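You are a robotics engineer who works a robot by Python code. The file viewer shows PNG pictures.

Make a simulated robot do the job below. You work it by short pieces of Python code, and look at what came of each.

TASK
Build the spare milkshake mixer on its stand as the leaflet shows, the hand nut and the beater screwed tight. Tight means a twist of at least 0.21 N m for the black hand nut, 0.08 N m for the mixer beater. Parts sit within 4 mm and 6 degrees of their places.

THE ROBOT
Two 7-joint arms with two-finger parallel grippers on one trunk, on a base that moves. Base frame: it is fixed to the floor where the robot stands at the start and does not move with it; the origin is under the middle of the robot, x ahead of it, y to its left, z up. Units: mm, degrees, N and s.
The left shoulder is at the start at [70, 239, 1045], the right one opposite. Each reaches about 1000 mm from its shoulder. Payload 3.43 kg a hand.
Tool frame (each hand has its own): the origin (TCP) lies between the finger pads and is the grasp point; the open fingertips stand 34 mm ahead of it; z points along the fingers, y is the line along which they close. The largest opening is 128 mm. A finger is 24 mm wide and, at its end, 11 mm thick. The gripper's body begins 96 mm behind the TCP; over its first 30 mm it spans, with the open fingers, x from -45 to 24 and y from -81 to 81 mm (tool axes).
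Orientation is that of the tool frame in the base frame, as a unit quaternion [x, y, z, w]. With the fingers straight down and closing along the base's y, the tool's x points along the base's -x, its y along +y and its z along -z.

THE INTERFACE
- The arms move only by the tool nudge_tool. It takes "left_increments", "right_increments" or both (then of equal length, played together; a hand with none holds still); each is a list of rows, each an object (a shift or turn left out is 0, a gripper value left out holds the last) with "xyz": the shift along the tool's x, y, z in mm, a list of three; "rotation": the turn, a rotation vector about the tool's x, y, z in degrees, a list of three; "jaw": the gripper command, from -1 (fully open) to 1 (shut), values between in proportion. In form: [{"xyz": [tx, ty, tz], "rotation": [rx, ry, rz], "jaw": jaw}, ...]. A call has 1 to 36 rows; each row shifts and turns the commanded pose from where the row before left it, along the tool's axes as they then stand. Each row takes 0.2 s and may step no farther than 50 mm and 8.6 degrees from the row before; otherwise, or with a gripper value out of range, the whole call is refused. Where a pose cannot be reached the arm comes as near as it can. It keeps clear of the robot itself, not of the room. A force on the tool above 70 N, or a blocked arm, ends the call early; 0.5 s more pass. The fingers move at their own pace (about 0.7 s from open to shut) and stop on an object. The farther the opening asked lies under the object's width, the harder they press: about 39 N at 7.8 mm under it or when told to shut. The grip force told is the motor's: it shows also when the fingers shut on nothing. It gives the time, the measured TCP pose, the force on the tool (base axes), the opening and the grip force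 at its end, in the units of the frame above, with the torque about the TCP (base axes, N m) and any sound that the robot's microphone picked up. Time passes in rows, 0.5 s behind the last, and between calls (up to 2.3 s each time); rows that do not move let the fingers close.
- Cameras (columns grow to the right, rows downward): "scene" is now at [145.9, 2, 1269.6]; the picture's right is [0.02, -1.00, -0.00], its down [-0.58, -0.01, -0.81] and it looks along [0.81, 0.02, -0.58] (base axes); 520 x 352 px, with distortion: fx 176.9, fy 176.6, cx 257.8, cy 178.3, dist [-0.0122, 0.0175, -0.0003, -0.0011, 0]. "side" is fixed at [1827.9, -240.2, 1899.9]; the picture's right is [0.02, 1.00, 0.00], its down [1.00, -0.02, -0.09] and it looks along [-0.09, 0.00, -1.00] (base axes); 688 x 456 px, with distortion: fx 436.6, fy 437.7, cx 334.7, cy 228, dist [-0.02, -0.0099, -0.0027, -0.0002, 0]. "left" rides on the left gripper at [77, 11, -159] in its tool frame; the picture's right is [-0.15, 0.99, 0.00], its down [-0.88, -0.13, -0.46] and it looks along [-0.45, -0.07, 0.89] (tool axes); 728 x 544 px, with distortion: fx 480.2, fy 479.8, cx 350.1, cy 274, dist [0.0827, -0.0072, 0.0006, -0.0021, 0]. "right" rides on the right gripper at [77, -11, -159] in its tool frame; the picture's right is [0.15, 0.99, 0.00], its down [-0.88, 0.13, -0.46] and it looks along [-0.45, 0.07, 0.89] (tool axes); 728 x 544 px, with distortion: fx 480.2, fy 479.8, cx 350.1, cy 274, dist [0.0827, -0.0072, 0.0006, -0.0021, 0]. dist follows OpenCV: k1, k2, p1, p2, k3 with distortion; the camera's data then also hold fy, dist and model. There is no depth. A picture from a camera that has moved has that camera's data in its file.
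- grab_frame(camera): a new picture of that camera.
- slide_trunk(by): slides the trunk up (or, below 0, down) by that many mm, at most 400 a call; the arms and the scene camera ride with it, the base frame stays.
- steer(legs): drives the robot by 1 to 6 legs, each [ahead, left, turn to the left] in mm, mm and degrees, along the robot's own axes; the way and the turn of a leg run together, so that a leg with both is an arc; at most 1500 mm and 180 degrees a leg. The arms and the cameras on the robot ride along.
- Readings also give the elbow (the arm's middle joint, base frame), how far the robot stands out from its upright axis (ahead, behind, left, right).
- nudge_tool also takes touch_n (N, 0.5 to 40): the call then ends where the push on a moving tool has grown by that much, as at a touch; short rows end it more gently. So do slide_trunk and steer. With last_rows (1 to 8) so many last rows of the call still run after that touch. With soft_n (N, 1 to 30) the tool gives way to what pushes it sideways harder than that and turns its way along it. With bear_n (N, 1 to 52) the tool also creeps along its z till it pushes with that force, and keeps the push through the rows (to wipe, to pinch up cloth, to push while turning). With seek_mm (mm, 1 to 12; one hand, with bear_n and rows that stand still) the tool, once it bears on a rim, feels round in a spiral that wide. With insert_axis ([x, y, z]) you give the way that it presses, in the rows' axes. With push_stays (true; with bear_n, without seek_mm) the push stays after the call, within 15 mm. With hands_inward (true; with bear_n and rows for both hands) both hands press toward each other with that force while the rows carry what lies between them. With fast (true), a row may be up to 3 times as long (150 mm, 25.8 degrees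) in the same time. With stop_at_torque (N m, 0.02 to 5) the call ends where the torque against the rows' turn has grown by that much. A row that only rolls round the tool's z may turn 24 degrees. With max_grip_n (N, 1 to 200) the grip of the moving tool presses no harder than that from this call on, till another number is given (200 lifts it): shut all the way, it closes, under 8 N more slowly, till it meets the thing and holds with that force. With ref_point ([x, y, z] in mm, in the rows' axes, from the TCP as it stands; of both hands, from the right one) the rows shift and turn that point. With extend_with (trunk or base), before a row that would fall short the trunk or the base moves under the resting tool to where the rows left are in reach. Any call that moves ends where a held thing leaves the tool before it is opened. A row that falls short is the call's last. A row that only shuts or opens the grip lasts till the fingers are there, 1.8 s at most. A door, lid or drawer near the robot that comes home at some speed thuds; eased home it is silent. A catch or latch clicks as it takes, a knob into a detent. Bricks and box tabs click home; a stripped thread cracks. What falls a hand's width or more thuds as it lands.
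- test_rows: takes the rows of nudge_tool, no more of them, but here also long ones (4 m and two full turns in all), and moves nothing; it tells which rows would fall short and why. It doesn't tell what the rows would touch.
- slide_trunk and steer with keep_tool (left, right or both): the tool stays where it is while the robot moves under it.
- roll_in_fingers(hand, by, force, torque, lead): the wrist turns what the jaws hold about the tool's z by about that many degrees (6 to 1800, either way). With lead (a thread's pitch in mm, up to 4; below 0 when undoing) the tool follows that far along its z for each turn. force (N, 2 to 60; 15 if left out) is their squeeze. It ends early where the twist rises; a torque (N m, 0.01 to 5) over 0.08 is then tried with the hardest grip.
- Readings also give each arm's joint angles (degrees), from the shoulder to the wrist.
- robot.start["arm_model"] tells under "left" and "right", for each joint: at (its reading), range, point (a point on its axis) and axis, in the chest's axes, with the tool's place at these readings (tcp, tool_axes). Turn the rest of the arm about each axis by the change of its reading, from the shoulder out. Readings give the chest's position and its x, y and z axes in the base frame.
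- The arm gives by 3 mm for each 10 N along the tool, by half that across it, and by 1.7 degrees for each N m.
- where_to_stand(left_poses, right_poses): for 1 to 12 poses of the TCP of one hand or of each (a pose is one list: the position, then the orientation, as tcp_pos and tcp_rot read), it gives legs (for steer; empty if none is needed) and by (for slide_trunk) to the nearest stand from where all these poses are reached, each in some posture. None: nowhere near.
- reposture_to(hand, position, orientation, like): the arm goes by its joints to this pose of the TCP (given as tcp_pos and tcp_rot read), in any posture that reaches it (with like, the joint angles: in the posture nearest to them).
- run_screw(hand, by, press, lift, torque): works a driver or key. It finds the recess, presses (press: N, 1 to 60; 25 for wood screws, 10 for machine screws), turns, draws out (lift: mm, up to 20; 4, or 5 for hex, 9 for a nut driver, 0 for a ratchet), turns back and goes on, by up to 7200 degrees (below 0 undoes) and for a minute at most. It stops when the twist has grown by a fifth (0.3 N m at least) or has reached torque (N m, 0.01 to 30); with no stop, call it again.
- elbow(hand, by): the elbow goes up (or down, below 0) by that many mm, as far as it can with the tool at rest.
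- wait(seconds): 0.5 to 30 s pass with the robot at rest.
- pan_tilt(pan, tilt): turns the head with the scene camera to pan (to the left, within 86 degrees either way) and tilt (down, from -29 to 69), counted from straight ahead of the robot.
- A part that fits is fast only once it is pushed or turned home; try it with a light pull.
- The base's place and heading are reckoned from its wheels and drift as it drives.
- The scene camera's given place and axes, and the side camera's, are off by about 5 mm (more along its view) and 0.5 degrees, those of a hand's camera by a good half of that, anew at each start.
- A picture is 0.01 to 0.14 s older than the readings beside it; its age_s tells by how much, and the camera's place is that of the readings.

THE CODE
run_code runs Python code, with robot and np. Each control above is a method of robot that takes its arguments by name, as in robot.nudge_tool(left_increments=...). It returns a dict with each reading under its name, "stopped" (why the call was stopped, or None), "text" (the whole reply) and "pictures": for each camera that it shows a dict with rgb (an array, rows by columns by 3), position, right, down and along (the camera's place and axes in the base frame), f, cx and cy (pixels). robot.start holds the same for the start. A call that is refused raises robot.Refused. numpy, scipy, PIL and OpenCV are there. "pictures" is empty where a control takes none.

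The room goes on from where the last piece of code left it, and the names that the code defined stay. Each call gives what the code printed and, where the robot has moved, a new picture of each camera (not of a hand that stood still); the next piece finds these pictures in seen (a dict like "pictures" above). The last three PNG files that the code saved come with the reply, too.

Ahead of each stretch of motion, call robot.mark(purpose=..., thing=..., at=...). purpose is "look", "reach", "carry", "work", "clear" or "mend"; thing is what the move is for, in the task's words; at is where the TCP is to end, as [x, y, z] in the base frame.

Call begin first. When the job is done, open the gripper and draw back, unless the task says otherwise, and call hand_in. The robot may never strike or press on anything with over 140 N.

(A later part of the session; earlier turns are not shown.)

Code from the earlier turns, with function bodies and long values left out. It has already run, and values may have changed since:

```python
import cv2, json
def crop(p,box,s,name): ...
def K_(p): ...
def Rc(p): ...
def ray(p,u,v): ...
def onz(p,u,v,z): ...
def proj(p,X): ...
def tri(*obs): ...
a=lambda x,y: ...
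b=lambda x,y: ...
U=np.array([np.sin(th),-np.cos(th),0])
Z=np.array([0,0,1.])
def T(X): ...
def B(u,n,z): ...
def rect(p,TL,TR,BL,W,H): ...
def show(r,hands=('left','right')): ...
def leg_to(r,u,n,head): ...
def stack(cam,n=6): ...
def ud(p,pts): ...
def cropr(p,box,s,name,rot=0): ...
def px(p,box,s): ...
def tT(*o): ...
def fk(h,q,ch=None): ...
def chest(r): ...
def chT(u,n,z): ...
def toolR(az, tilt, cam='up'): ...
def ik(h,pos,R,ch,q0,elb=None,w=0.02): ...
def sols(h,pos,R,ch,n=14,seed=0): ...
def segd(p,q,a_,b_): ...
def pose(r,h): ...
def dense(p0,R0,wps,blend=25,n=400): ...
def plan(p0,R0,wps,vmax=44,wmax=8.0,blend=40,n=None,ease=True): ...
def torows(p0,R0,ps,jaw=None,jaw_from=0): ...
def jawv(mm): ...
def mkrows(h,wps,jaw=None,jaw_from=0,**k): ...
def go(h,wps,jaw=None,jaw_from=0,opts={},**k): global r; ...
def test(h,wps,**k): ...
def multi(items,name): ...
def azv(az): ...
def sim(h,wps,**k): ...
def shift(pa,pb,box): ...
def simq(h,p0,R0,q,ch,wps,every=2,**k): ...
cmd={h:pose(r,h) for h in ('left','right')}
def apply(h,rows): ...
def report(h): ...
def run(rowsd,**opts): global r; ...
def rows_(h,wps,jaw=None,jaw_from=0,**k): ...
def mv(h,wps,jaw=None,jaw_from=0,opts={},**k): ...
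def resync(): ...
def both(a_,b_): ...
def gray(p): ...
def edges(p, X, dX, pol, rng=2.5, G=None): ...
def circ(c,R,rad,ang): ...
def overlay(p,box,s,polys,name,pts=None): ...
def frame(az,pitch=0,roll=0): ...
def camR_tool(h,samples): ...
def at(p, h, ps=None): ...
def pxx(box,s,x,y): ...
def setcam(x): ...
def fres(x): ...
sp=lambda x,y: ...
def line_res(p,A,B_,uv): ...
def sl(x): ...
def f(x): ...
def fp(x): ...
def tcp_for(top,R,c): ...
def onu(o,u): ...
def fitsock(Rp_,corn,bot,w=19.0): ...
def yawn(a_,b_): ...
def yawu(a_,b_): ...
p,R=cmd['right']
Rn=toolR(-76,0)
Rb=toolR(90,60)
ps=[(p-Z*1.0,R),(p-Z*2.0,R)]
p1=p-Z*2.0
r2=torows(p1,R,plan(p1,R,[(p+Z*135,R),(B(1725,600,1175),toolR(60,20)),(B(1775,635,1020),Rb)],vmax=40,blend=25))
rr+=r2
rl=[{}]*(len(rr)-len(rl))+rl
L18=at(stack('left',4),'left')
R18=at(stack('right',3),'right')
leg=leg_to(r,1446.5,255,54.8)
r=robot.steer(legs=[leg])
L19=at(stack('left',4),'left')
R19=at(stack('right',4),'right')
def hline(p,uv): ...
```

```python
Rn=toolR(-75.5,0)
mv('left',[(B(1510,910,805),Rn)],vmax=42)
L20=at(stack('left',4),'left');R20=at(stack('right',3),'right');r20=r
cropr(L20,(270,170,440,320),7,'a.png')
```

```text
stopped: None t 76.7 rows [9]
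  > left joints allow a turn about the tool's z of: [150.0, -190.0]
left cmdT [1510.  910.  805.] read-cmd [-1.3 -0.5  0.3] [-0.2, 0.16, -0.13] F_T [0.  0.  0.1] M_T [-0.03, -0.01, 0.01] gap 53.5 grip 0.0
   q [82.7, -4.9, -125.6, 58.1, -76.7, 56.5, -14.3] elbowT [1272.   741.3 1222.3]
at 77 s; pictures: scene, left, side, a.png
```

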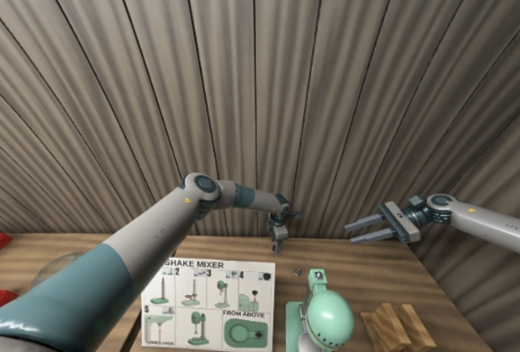

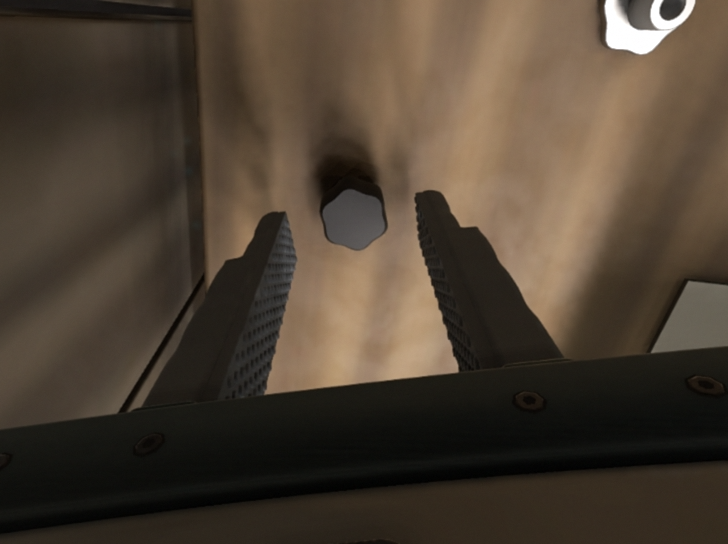

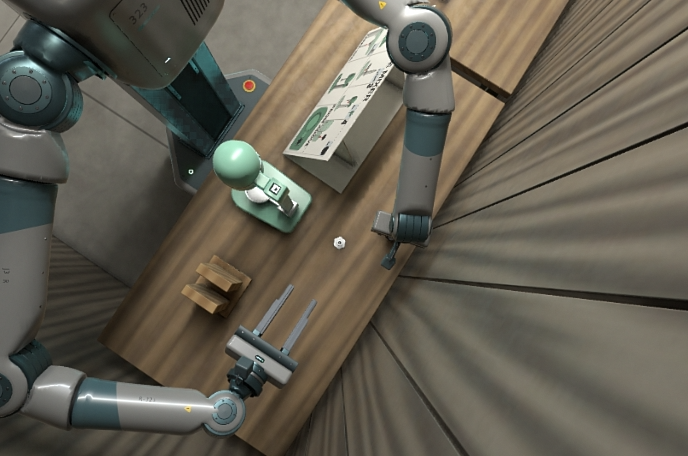

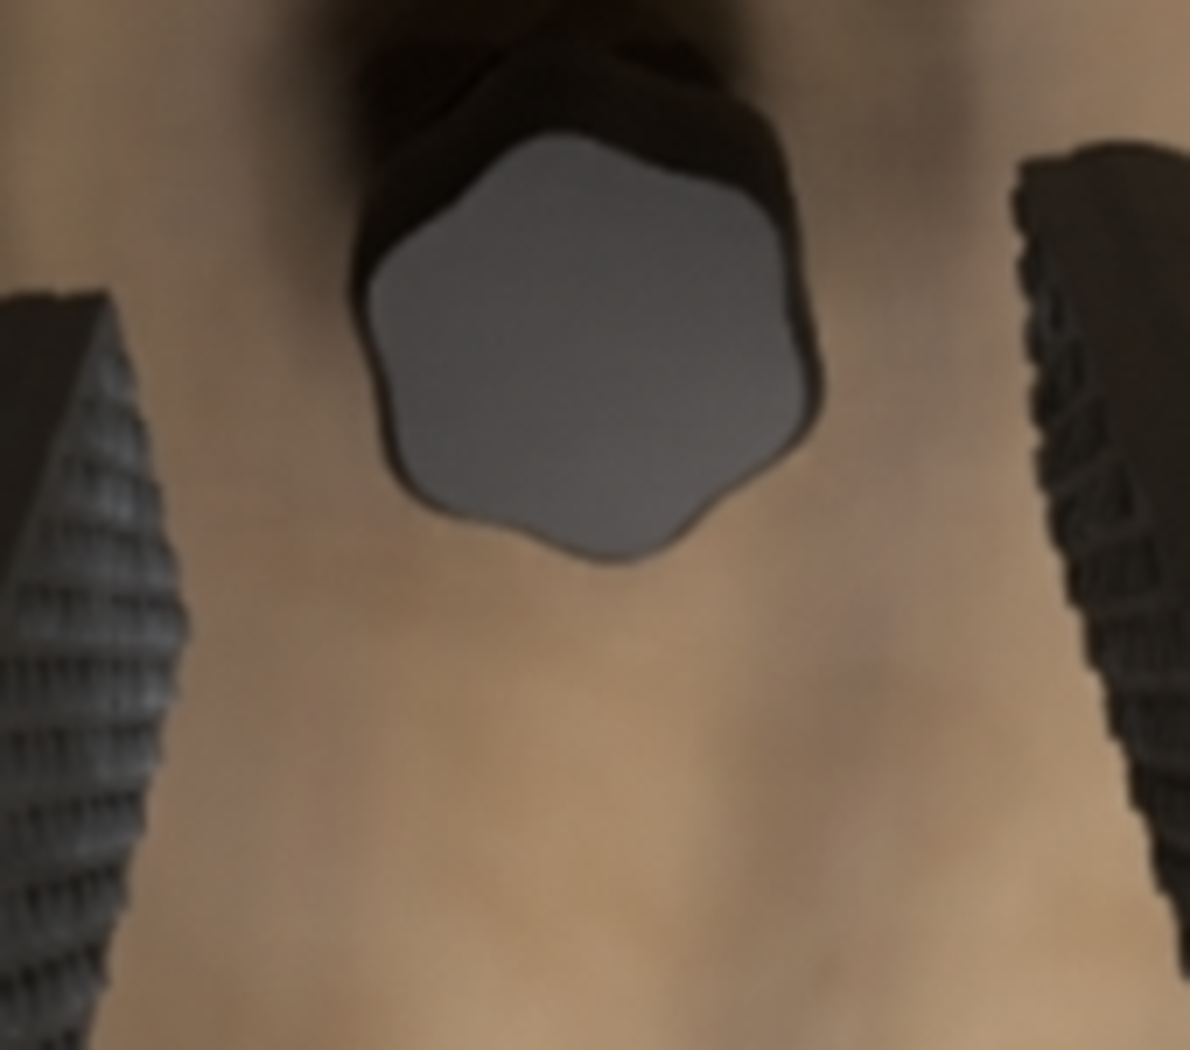

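```python
def topface(p,seed,thr=None,box=45):
    g=np.asarray(p['rgb'],float);x0,y0=int(seed[0])-box,int(seed[1])-box
    s=8;im=cv2.resize(g[y0:y0+2*box,x0:x0+2*box].astype(np.float32),None,fx=s,fy=s,interpolation=cv2.INTER_CUBIC)
    b=im[...,2];c=b[box*s,box*s];m=((b>c*0.68)&(im[...,0]<im[...,2]*1.3+4)).astype(np.uint8)
    m=cv2.morphologyEx(m,cv2.MORPH_OPEN,np.ones((9,9),np.uint8))
    n,lab=cv2.connectedComponents(m);m=(lab==lab[box*s,box*s]).astype(np.uint8)
    ct=max(cv2.findContours(m,cv2.RETR_EXTERNAL,cv2.CHAIN_APPROX_NONE)[0],key=len)[:,0,:].astype(float)
    return (ct+.5)/s-.5+[x0,y0]
def polyinfo(p,ct,z):
    X=np.array([T(onz(p,*q_,z))[:2] for q_ in ct[::4]]).astype(np.float32);M=cv2.moments(X-X.mean(0));c=X.mean(0)+np.array([M['m10'],M['m01']])/M['m00']
    d=X-c;a_=np.arctan2(-d[:,0],d[:,1]);rr=np.linalg.norm(d,axis=1)
    return c,np.sqrt(M['m00']/np.pi),np.degrees(np.angle(((rr-rr.mean())*np.exp(6j*a_)).sum()))/6%60
c20=topface(L20,(354,219));c19=topface(L19,(355,109),box=25)
for z in (758,762,766,770): print(z,polyinfo(L20,c20,z),polyinfo(L19,c19,z))
print('beater top',tT((L20,672,6),(L19,482.3,12.7)),tT((L20,672,6),(R19,332.4,262.6)))
overlay(L20,(270,170,440,320),5,[],'a.png',c20[::10])
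```

```text
758 (array([1508.1,  909.7]), np.float64(14.195163854297641), np.float64(47.008402510304606)) (array([1509.4,  910.5]), np.float64(13.893500663369082), np.float64(45.54833542930604))
762 (array([1509.6,  909.9]), np.float64(13.924369122741473), np.float64(47.00840323632705)) (array([1510. ,  910.6]), np.float64(13.783275424224888), np.float64(45.5484273074588))
766 (array([1511.1,  910.1]), np.float64(13.653579158446215), np.float64(47.00836611320859)) (array([1510.6,  910.7]), np.float64(13.67304975006744), np.float64(45.54834755089597))
770 (array([1512.7,  910.3]), np.float64(13.382788779194001), np.float64(47.00840026531756)) (array([1511.2,  910.8]), np.float64(13.56282337595695), np.float64(45.54833716714817))
beater top (array([1601.8,  805.6,  763.7]), array([0.6, 0.6])) (array([1602.3,  804.5,  762.2]), array([0.3, 0.3]))
at 77 s; pictures: a.png
```

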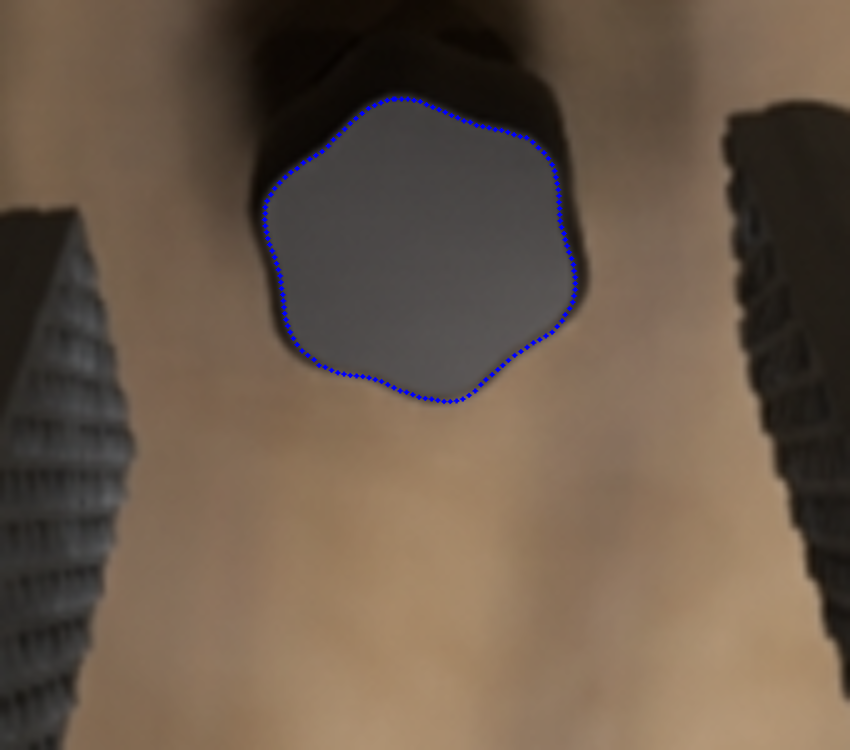

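```python
Rn=toolR(-73,0)
rows=rows_('left',[(B(1510.5,910.1,781),Rn)],jaw=jawv(42),vmax=12)+[{},{'jaw':1.0},{}]
run({'left':rows},max_grip_n=25)
L21=at(stack('left',3),'left');r21=r
cropr(L21,(270,170,440,320),6,'a.png')
print('post',T(onz(L19,668,17,806)))
```

```text
stopped: None t 78.8 rows [7]
  > left joints allow a turn about the tool's z of: [150.0, -190.0]
left cmdT [1510.5  910.1  781. ] read-cmd [-0.4  0.5 -0.9] [-0.05, -0.15, 0.04] F_T [-0.8  0.6  0. ] M_T [-0.01, -0.02, -0.03] gap 29.9 grip 22.4
   q [80.0, -5.8, -126.1, 54.8, -77.1, 55.5, -13.0] elbowT [1281.2  735.2 1201.8]
post [1607.8  667.1  806. ]
at 79 s; pictures: scene, left, side, a.png
```

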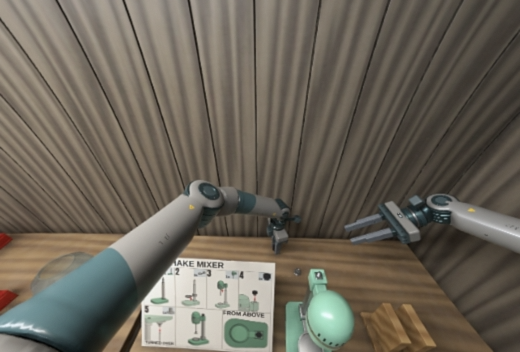

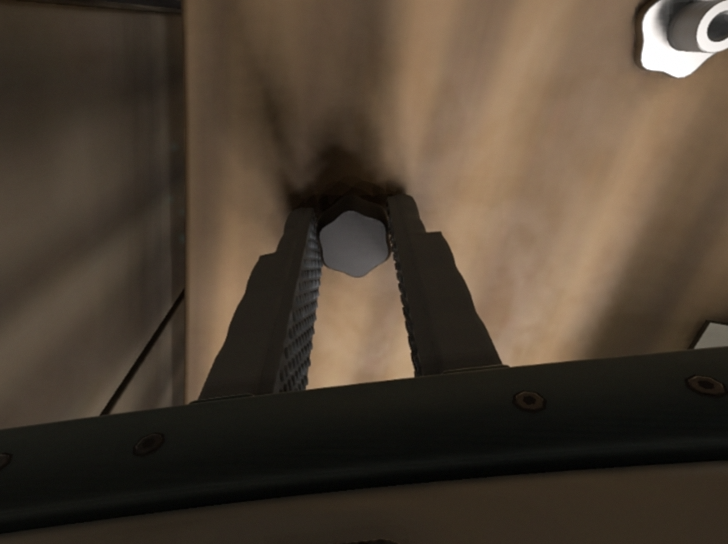

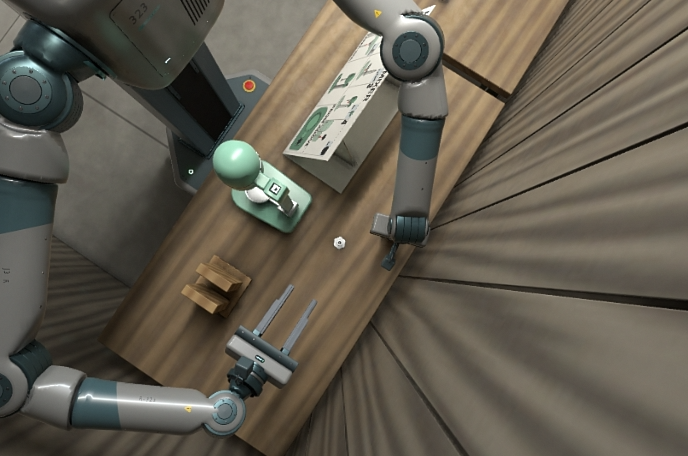

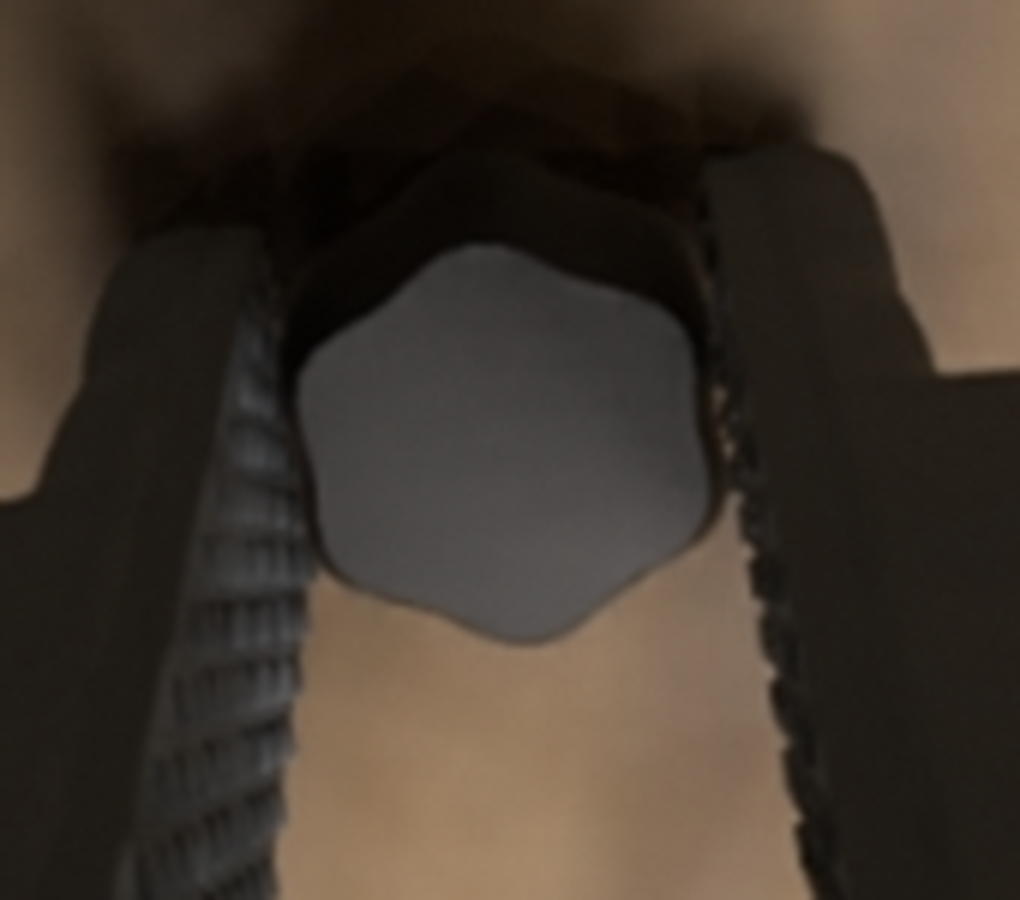

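```python
robot.mark(purpose='carry',thing='black hand nut',at=list(B(1596,644,1095)))
wl=[(B(1512,895,960),Rn),(B(1535,770,1110),Rn),(B(1560,666,1116),Rn)]
rows=rows_('left',wl,blend=50);print(robot.test_rows(left_increments=rows)['text'])
run({'left':rows})
L22=at(stack('left',4),'left');r22=r
cropr(L22,(290,90,530,300),5,'a.png')
```

```text
every row is in reach
stopped: None t 82.0 rows [13]
  > left joints allow a turn about the tool's z of: [210.0, -140.0]
left cmdT [1560.  666. 1116.] read-cmd [-0.4 -0.  -0.2] [-0.05, -0.15, 0.15] F_T [ 1.5 -0.5  1.1] M_T [-0.01, 0.01, 0.01] gap 29.9 grip 22.9
   q [120.7, -2.1, -109.9, 111.8, -66.1, 61.3, 29.3] elbowT [1256.3  697.7 1506.3]
at 82 s; pictures: scene, left, side, a.png
```

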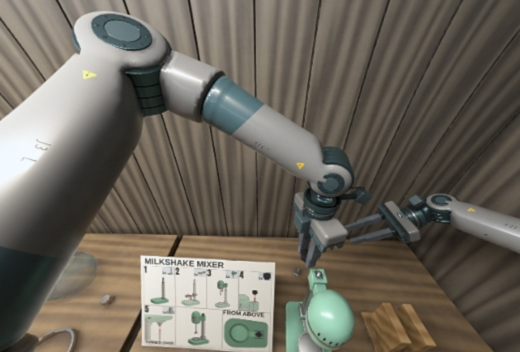

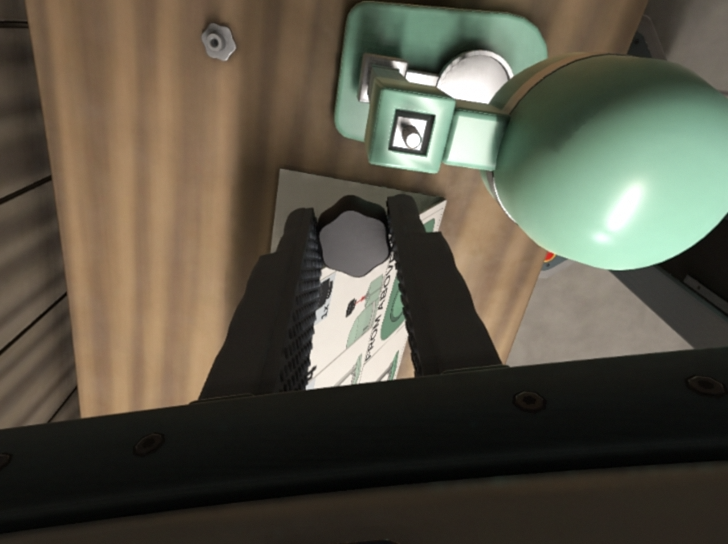

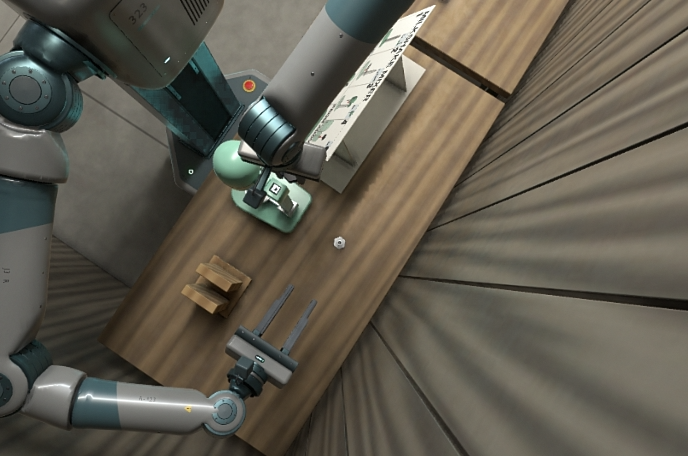

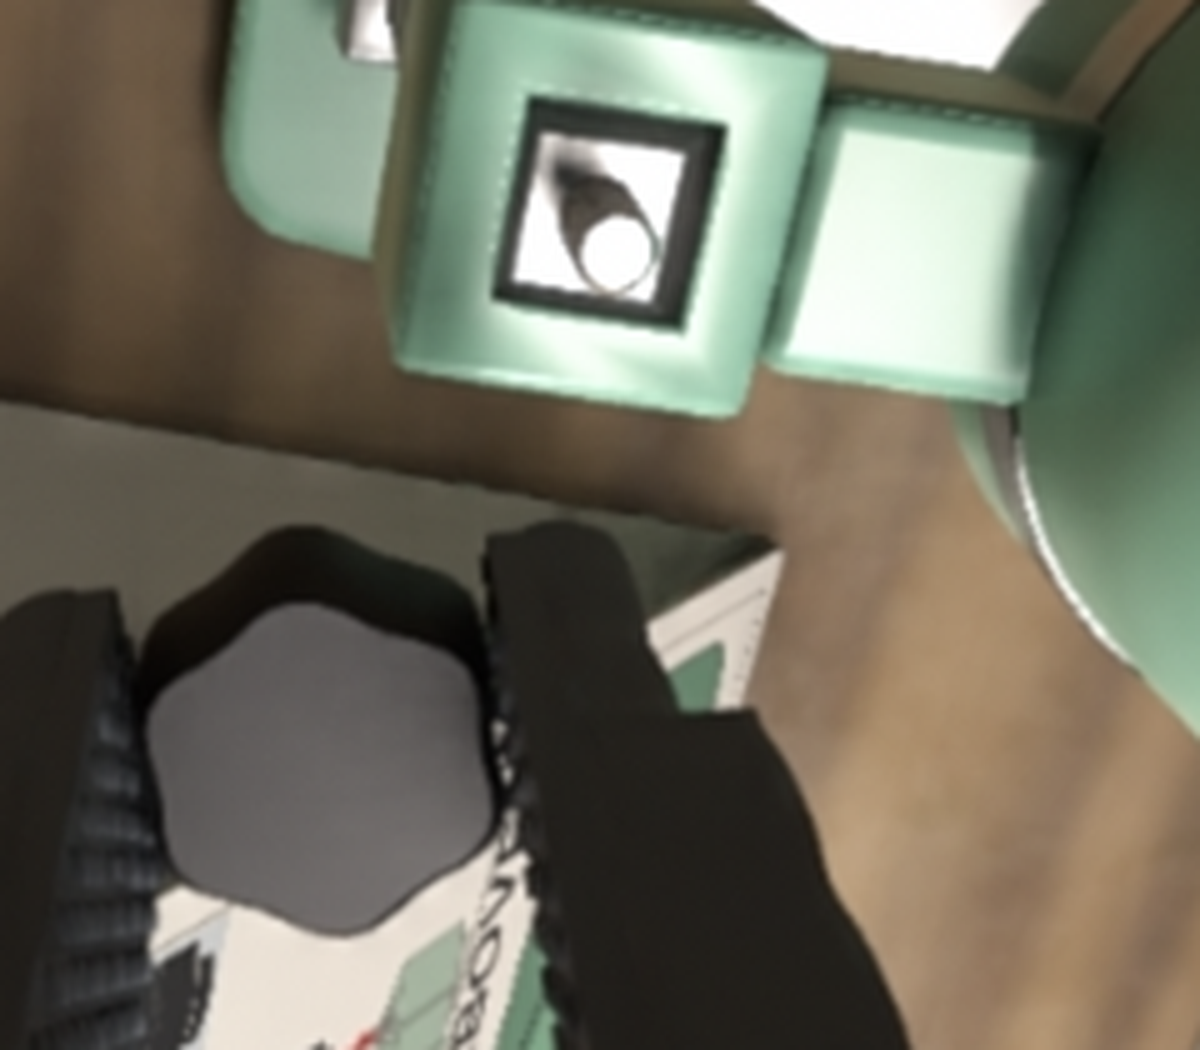

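```python
l22=px(L22,(290,90),5)
for z in (1038,1041.5,1045):
    hc=np.array([T(onz(*l22(*q_),z)) for q_ in [(529,96),(727,124),(684,331),(492,300)]]);print(z,hc.mean(0),np.linalg.norm(hc-np.roll(hc,1,0),axis=1),'stud',T(onz(*l22(617,252),z+15.5)))
c22=topface(L22,(354,243))
for z in (1098,1099.5,1101): print(z,polyinfo(L22,c22,z))
```

```text
1038 [1595.4  642.9 1038. ] [19.2 19.2 19.7 19.5] stud [1595.   643.7 1053.5]
1041.5 [1596.   643.5 1041.5] [18.9 18.9 19.4 19.2] stud [1595.7  644.3 1057. ]
1045 [1596.6  644.  1045. ] [18.7 18.6 19.1 18.9] stud [1596.3  644.8 1060.5]
1098 (array([1553.9,  663.9]), np.float64(16.958980834776007), np.float64(40.80477072827472))
1099.5 (array([1554.6,  664.1]), np.float64(16.818192874922413), np.float64(40.804784068713914))
1101 (array([1555.3,  664.2]), np.float64(16.677405448028296), np.float64(40.8047919252256))
at 82 s; pictures: none, as the robot has not moved
```

```python
v=np.array([onz(*l22(*q_),1099.5) for q_ in [(302,602),(466,682),(489,826),(338,931),(172,866),(149,722)]]);cn=cmd['left'][1].T@(v.mean(0)-cmd['left'][0]);print(cn,np.linalg.norm(v-v.mean(0),axis=1))
ST=B(1595.9,644.0,0)
off=Rn@np.array([cn[0]*0.7,cn[1]*0.7,0])
mv('left',[(ST-off+Z*1112,Rn),(ST-off+Z*1104,Rn)],vmax=18,blend=8)
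L23=at(stack('left',4),'left');r23=r
cropr(L23,(290,130,450,300),7,'a.png')
```

```text
[-0.6 -0.3 16.5] [14.8 14.2 14.7 14.5 14.7 14.4]
stopped: None t 83.2 rows [4]
  > left joints allow a turn about the tool's z of: [210.0, -100.0]
left cmdT [1596.4  643.9 1104. ] read-cmd [-1.4 -0.  -2.2] [-0.1, -0.05, 0.04] F_T [ 1.   0.2 -1.1] M_T [-0.03, 0.04, 0.0] gap 29.9 grip 23.4
   q [120.0, -7.6, -109.1, 109.8, -66.5, 60.3, 33.0] elbowT [1295.4  692.5 1496.4]
at 83 s; pictures: scene, left, side, a.png
```

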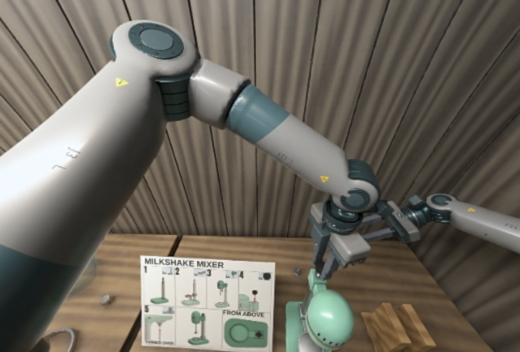

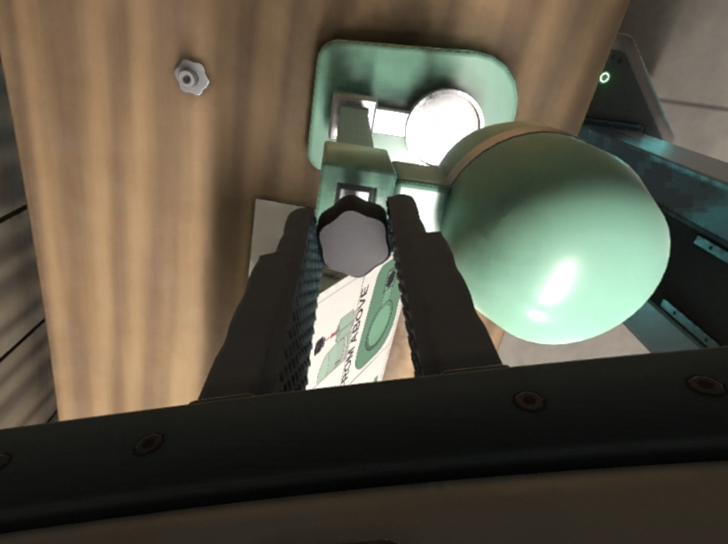

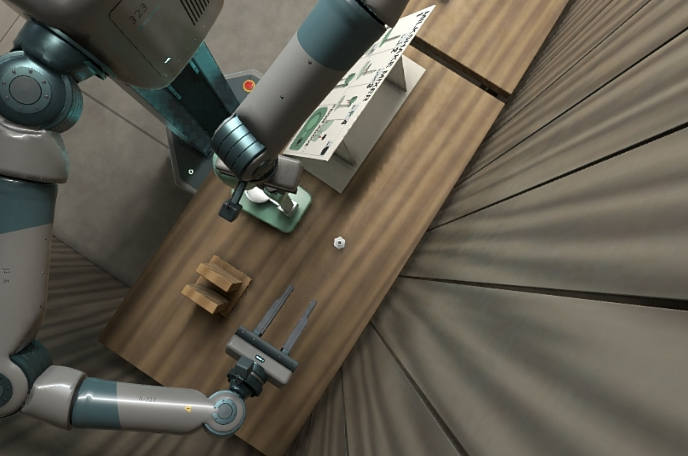

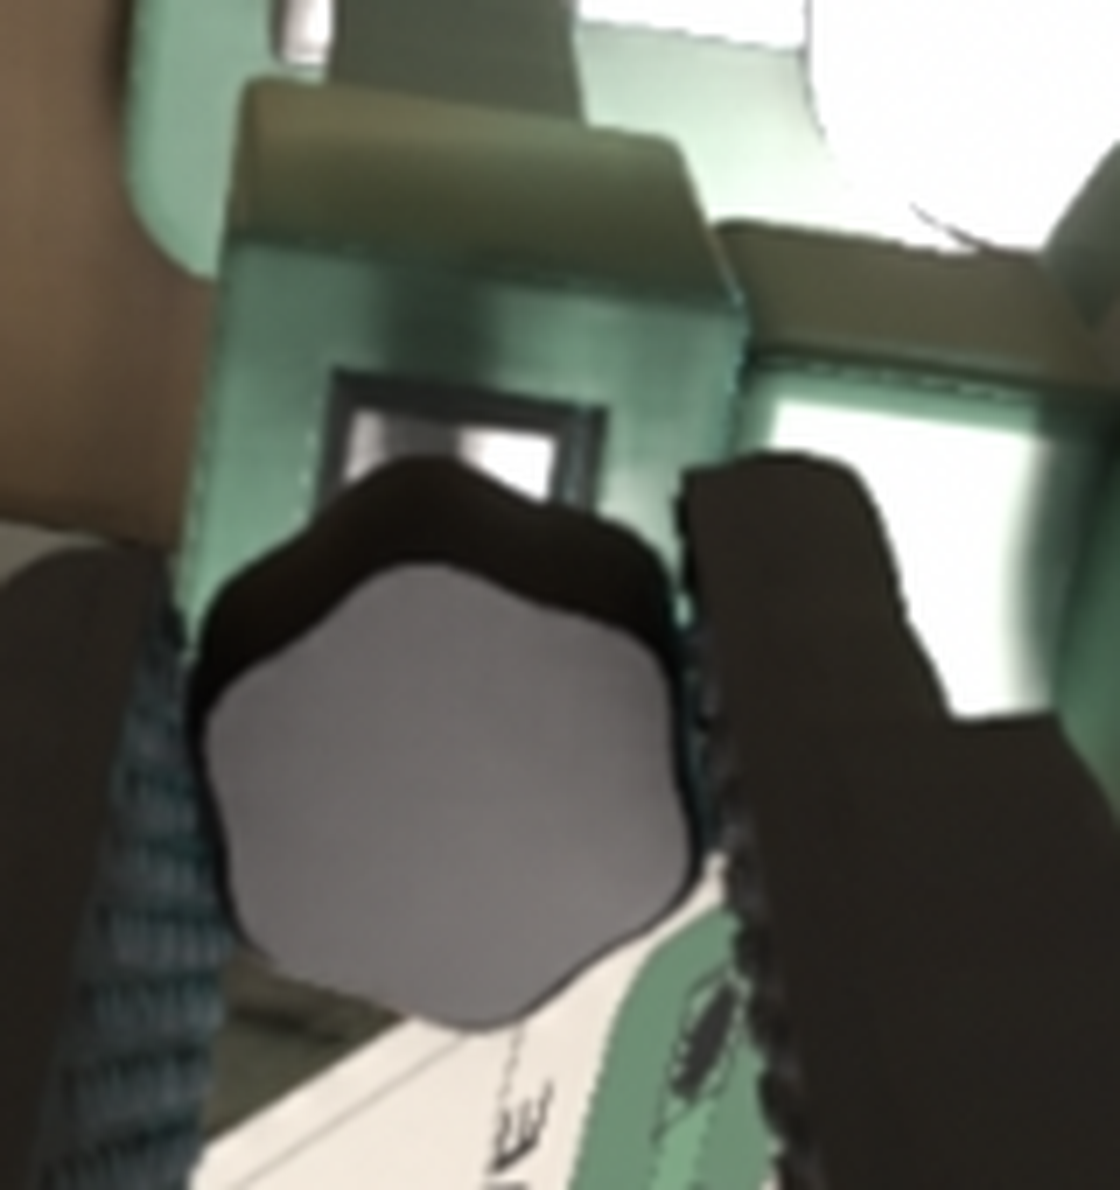

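```python
l23=px(L23,(290,130),7)
for a_,b_ in [((333,370),(529,96)),((609,408),(727,124))]: print(tT(l23(*a_),l22(*b_)),T(onz(*l23(*a_),1041.5)),T(onz(*l22(*b_),1041.5)))
```

```text
(array([1605.2,  653. , 1037.5]), array([0.4, 0.4])) [1606.6  653.4 1041.5] [1605.5  653.  1041.5]
(array([1605.3,  633.5, 1036.8]), array([0.3, 0.3])) [1606.8  634.3 1041.5] [1605.7  634.1 1041.5]
at 83 s; pictures: none, as the robot has not moved
```

```python
p,R=cmd['left']
pc=p+U*0.3
mv('left',[(pc-Z*18,Rn)],vmax=2,ease=False,opts=dict(touch_n=4))
print(r['text'])
```

```text
stopped: None t 85.7 rows [10]
  > left joints allow a turn about the tool's z of: [210.0, -100.0]
left cmdT [1596.7  643.9 1086. ] read-cmd [-0.4  0.   0.2] [0.0, -0.0, 0.15] F_T [-0.4  0.2 -0.1] M_T [0.04, 0.04, 0.03] gap 29.8 grip 23.0
   q [118.9, -8.3, -110.6, 110.0, -68.3, 58.9, 34.1] elbowT [1302.6  697.  1484.9]
t: 85.7
left_tcp_pos: [1676.3, -391.0, 1086.2]
left_tcp_rot: [0.988, -0.156, 0.0, 0.0]
left_contact_force: [-0.2, 0.4, -0.1]
left_ft_torque: [0.05, 0.01, 0.03]
left_finger_gap: 29.8
left_grip_force: 23.0
left_joint angles: [118.9, -8.3, -110.6, 110.0, -68.3, 58.9, 34.1]
left_elbow: [1466.5, -178.8, 1484.9]
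right_tcp_pos: [1914.3, -362.6, 1019.1]
right_tcp_rot: [0.262, 0.826, 0.149, -0.476]
right_contact_force: [0.3, 0.4, -0.5]
right_ft_torque: [-0.02, -0.02, -0.02]
right_finger_gap: 43.7
right_grip_force: 0.1
right_joint angles: [65.0, 69.5, -80.1, 93.0, -37.1, 62.9, -89.8]
right_elbow: [1980.3, -796.9, 1221.9]
left joints allow a turn about the tool's z of: [210.0, -100.0]
trunk travel left (down, up): [-774.0, 166.0]
robot x, y, heading: [1328.5, -622.3, 54.6]
stands out: [617.0, 299.0, 304.0, 704.0]
chest position: [1335.6, -622.8, 1293.9]
chest axes: [[0.5757, 0.8176, -0.0038], [-0.8176, 0.5758, 0.0025], [0.0042, 0.0017, 1.0]]
head pan, tilt: [1.2, 35.3]
at 86 s; pictures: scene, left, side
```

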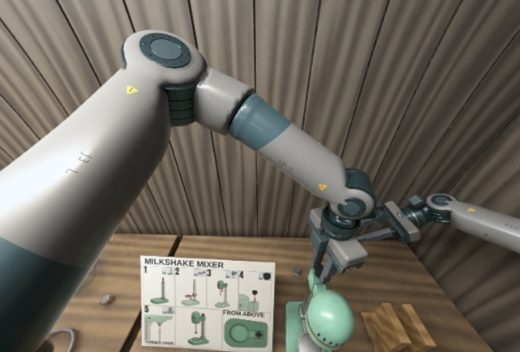

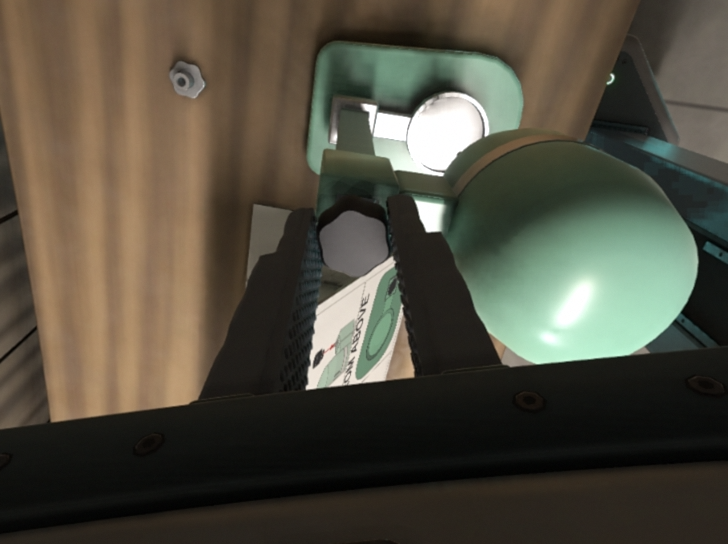

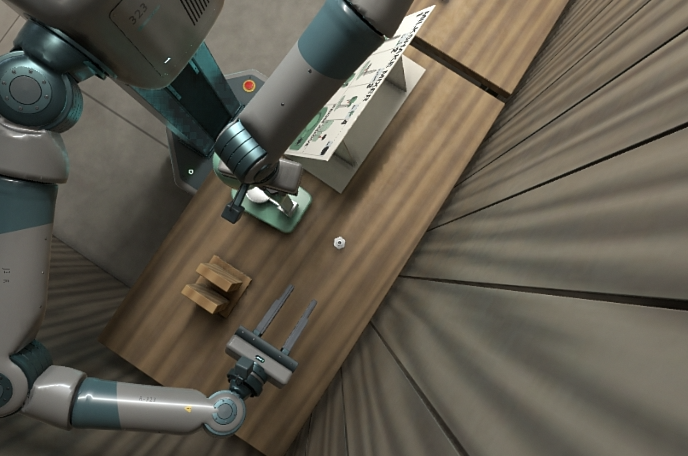

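```python
p,R=cmd['left']
mv('left',[(p-Z*8,Rn)],vmax=1,ease=False,opts=dict(touch_n=4))
L24=at(stack('left',3),'left');r24=r
cropr(L24,(290,130,450,300),6,'a.png')
```

```text
stopped: stopped in row 4 (left hand): the force on the tool changed by as much as was asked; the commanded pose now lies on the row's line, as far along as the tool got t 87.0 rows [9]
  > left joints allow a turn about the tool's z of: [210.0, -110.0]
  > stopped in row 4 (left hand): the force on the tool changed by as much as was asked; the commanded pose now lies on the row's line, as far along as the tool got
left cmdT [1597.6  645.9 1085.3] read-cmd [0. 0. 0.] [0.0, 0.0, 0.0] F_T [-1.   0.8 -0.2] M_T [0.03, 0.05, -0.02] gap 30.0 grip 22.1
   q [118.7, -8.3, -110.7, 109.9, -68.4, 58.9, 34.1] elbowT [1300.   696.6 1488.6]
at 87 s; pictures: scene, side, a.png
```

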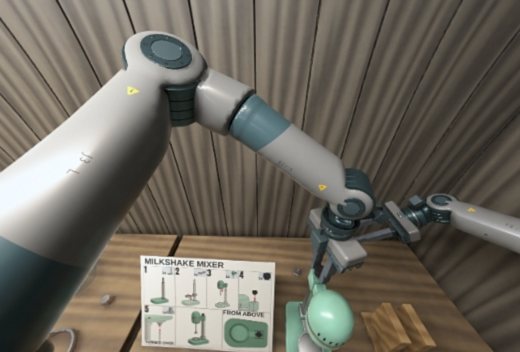

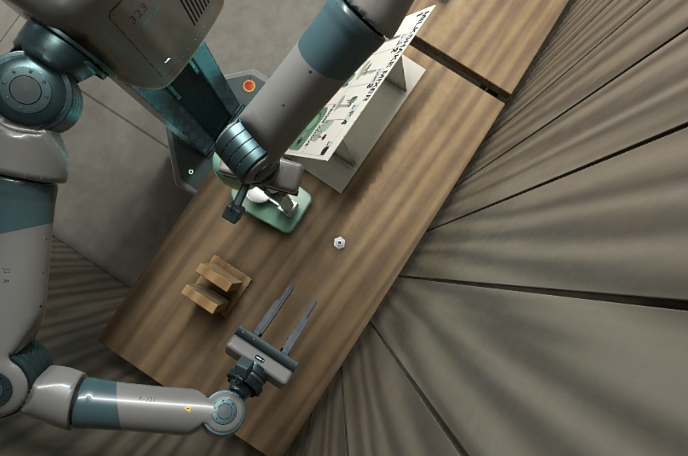

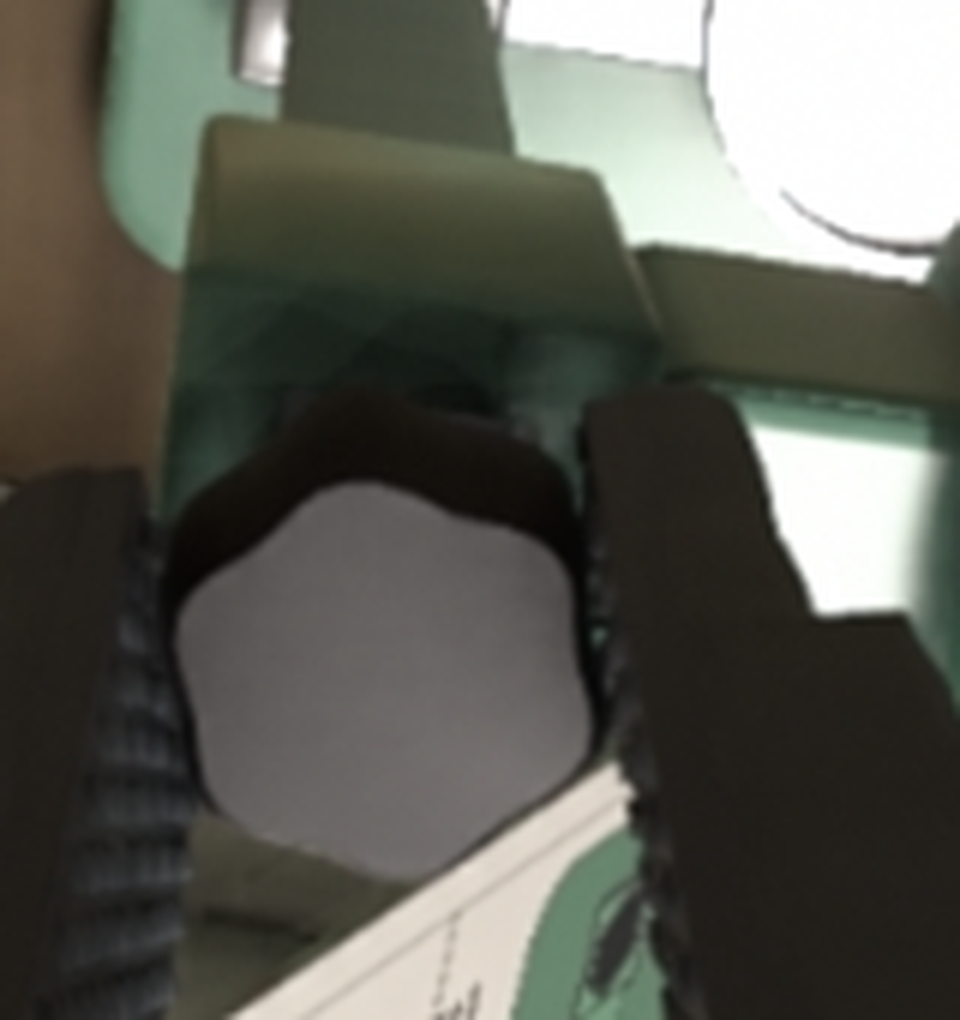

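```python
robot.mark(purpose='work',thing='black hand nut',at=list(B(1596.5,644,1082)))
r=robot.roll_in_fingers(hand='left',by=1080,force=15,torque=0.30,lead=1.25)
print(r['text']);cmd['left']=pose(r,'left');report('left')
L25=at(stack('left',3),'left');r25=r
```

```text
t: 147.9
left_tcp_pos: [1675.5, -389.9, 1082.5]
left_tcp_rot: [0.154, 0.988, 0.0, -0.005]
left_contact_force: [-0.6, 0.3, -0.7]
left_mean force: [0.13, -0.1, -0.11]
left_ft_torque: [0.06, -0.03, 0.01]
left_finger_gap: 46.3
left_grip_force: 0.0
left_joint angles: [91.5, -4.3, -87.2, 109.5, -87.4, 92.5, -138.6]
left_elbow: [1471.5, -118.6, 1304.7]
right_tcp_pos: [1914.3, -362.8, 1019.2]
right_tcp_rot: [0.262, 0.826, 0.149, -0.476]
right_contact_force: [0.3, 0.6, -0.4]
right_mean force: [-0.02, -0.08, -0.04]
right_ft_torque: [-0.01, 0.01, 0.0]
right_finger_gap: 43.7
right_grip_force: 0.0
right_joint angles: [65.0, 69.5, -80.1, 93.0, -37.1, 62.9, -89.9]
right_elbow: [1981.3, -795.3, 1224.1]
trunk travel left (down, up): [-774.0, 166.0]
robot x, y, heading: [1328.5, -622.3, 54.6]
stands out: [616.0, 299.0, 301.0, 704.0]
chest position: [1335.5, -622.9, 1293.9]
chest axes: [[0.5758, 0.8176, -0.0037], [-0.8176, 0.5758, 0.0024], [0.0041, 0.0017, 1.0]]
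head pan, tilt: [1.2, 35.3]
fingers rolled: 1080.0
strokes: 7
left cmdT [1595.   644.4 1082.5] read-cmd [0. 0. 0.] [0.0, 0.0, 0.0] F_T [-0.7 -0.1 -0.7] M_T [0.07, 0.01, 0.01] gap 46.3 grip 0.0
   q [91.5, -4.3, -87.2, 109.5, -87.4, 92.5, -138.6] elbowT [1272.1  749.1 1304.7]
at 148 s; pictures: scene, left, side
```

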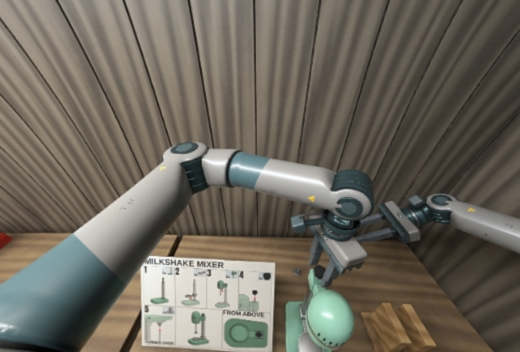

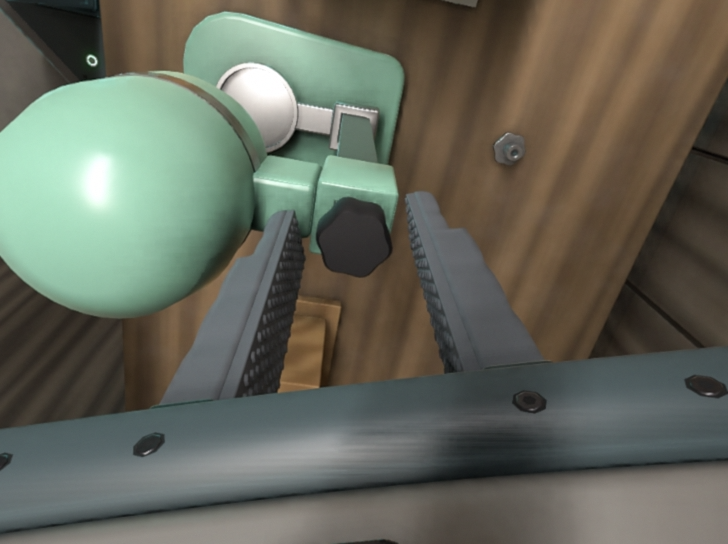

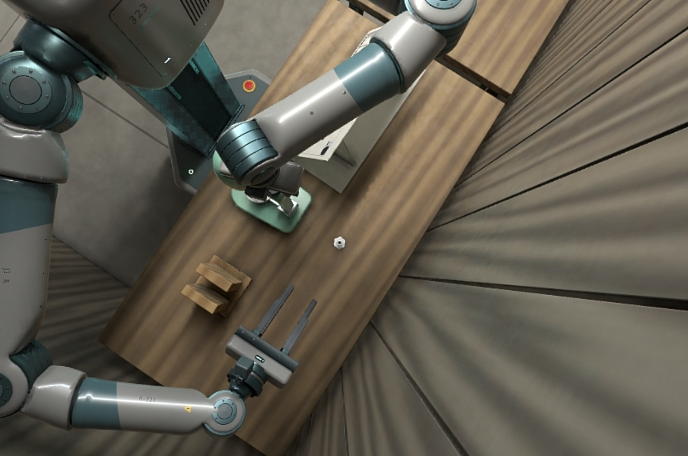

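```python
print(r['stopped'])
cropr(L25,(290,130,450,300),7,'a.png')
C25=stack('scene',8);cropr(C25,(295,245,345,305),16,'b.png')
```

```text
None
at 148 s; pictures: a.png, b.png
```

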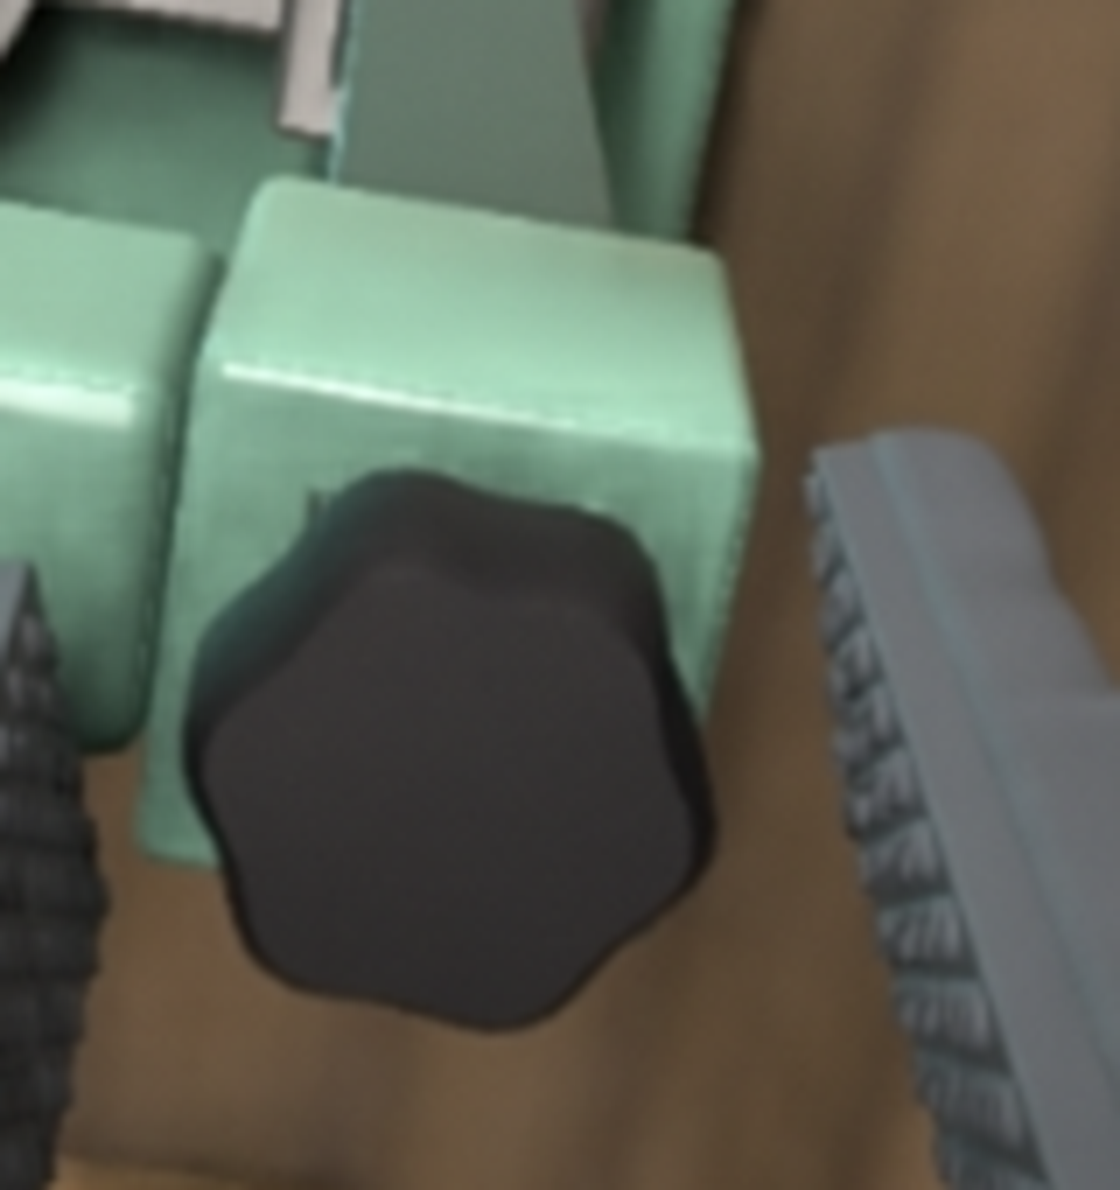

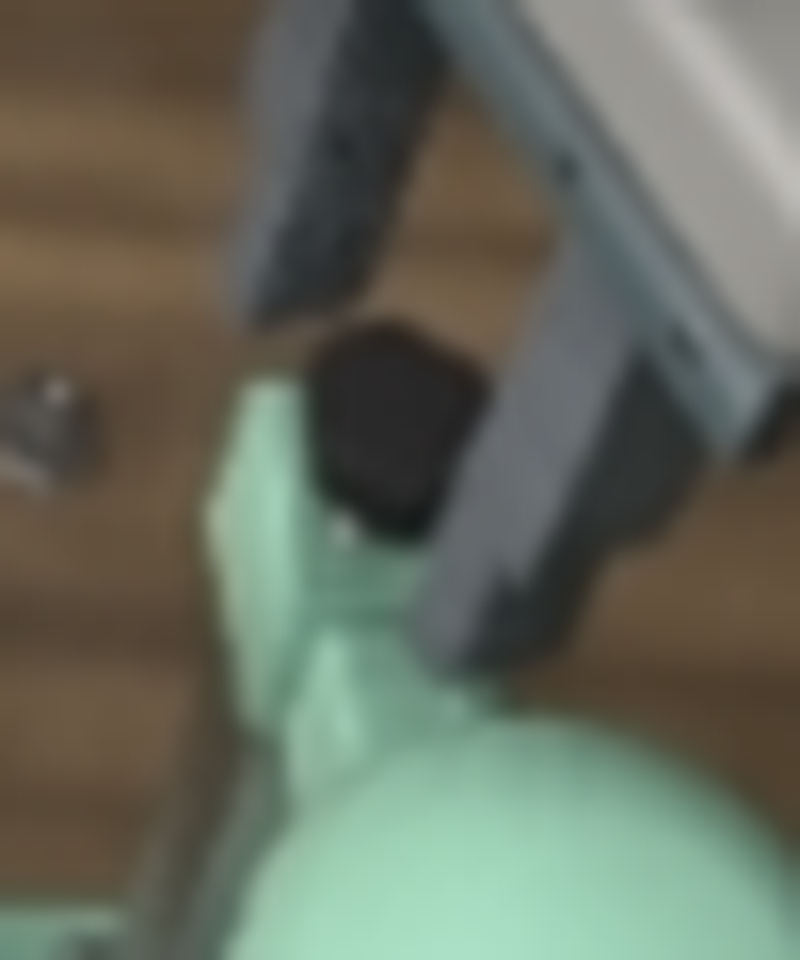

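```python
l25=px(L25,(290,130),7)
hcn=T(onz(*l25(310,492),1040));print('hole corner',hcn,'-> axis',hcn[:2]+[9.5,9.5])
print('socket edge',T(onz(*l25(225,371),1039.5)),T(onz(*l25(745,455),1039.5)),T(onz(*l25(143,850),1039.5)))
for z in (1062,1066,1070):
    v=np.array([T(onz(*l25(*q_),z)) for q_ in [(400,565),(622,625),(697,838),(505,1022),(272,955),(207,745)]]);print(z,v.mean(0),np.linalg.norm(v-v.mean(0),axis=1).mean().round(2))
l24=px(L24,(290,130),6)
print('before: socket edge',T(onz(*l24(192,268),1039.5)),T(onz(*l24(655,340),1039.5)))
for z in (1062,1066,1070):
    v=np.array([T(onz(*l24(*q_),z)) for q_ in [(362,482),(560,575),(586,750),(406,877),(207,800),(178,625)]]);print(z,v.mean(0),np.linalg.norm(v-v.mean(0),axis=1).mean().round(2))
```

```text
hole corner [1586.6  634.1 1040. ] -> axis [1596.1  643.6]
socket edge [1579.9  627.7 1039.5] [1580.1  660.9 1039.5] [1613.2  626.5 1039.5]
1062 [1596.6  644.6 1062. ] 14.89
1066 [1595.   644.4 1066. ] 14.57
1070 [1593.3  644.1 1070. ] 14.25
before: socket edge [1615.4  662.9 1039.5] [1615.2  628.3 1039.5]
1062 [1594.1  645.5 1062. ] 15.14
1066 [1595.8  645.8 1066. ] 14.81
1070 [1597.6  646.1 1070. ] 14.49
at 148 s; pictures: none, as the robot has not moved
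```

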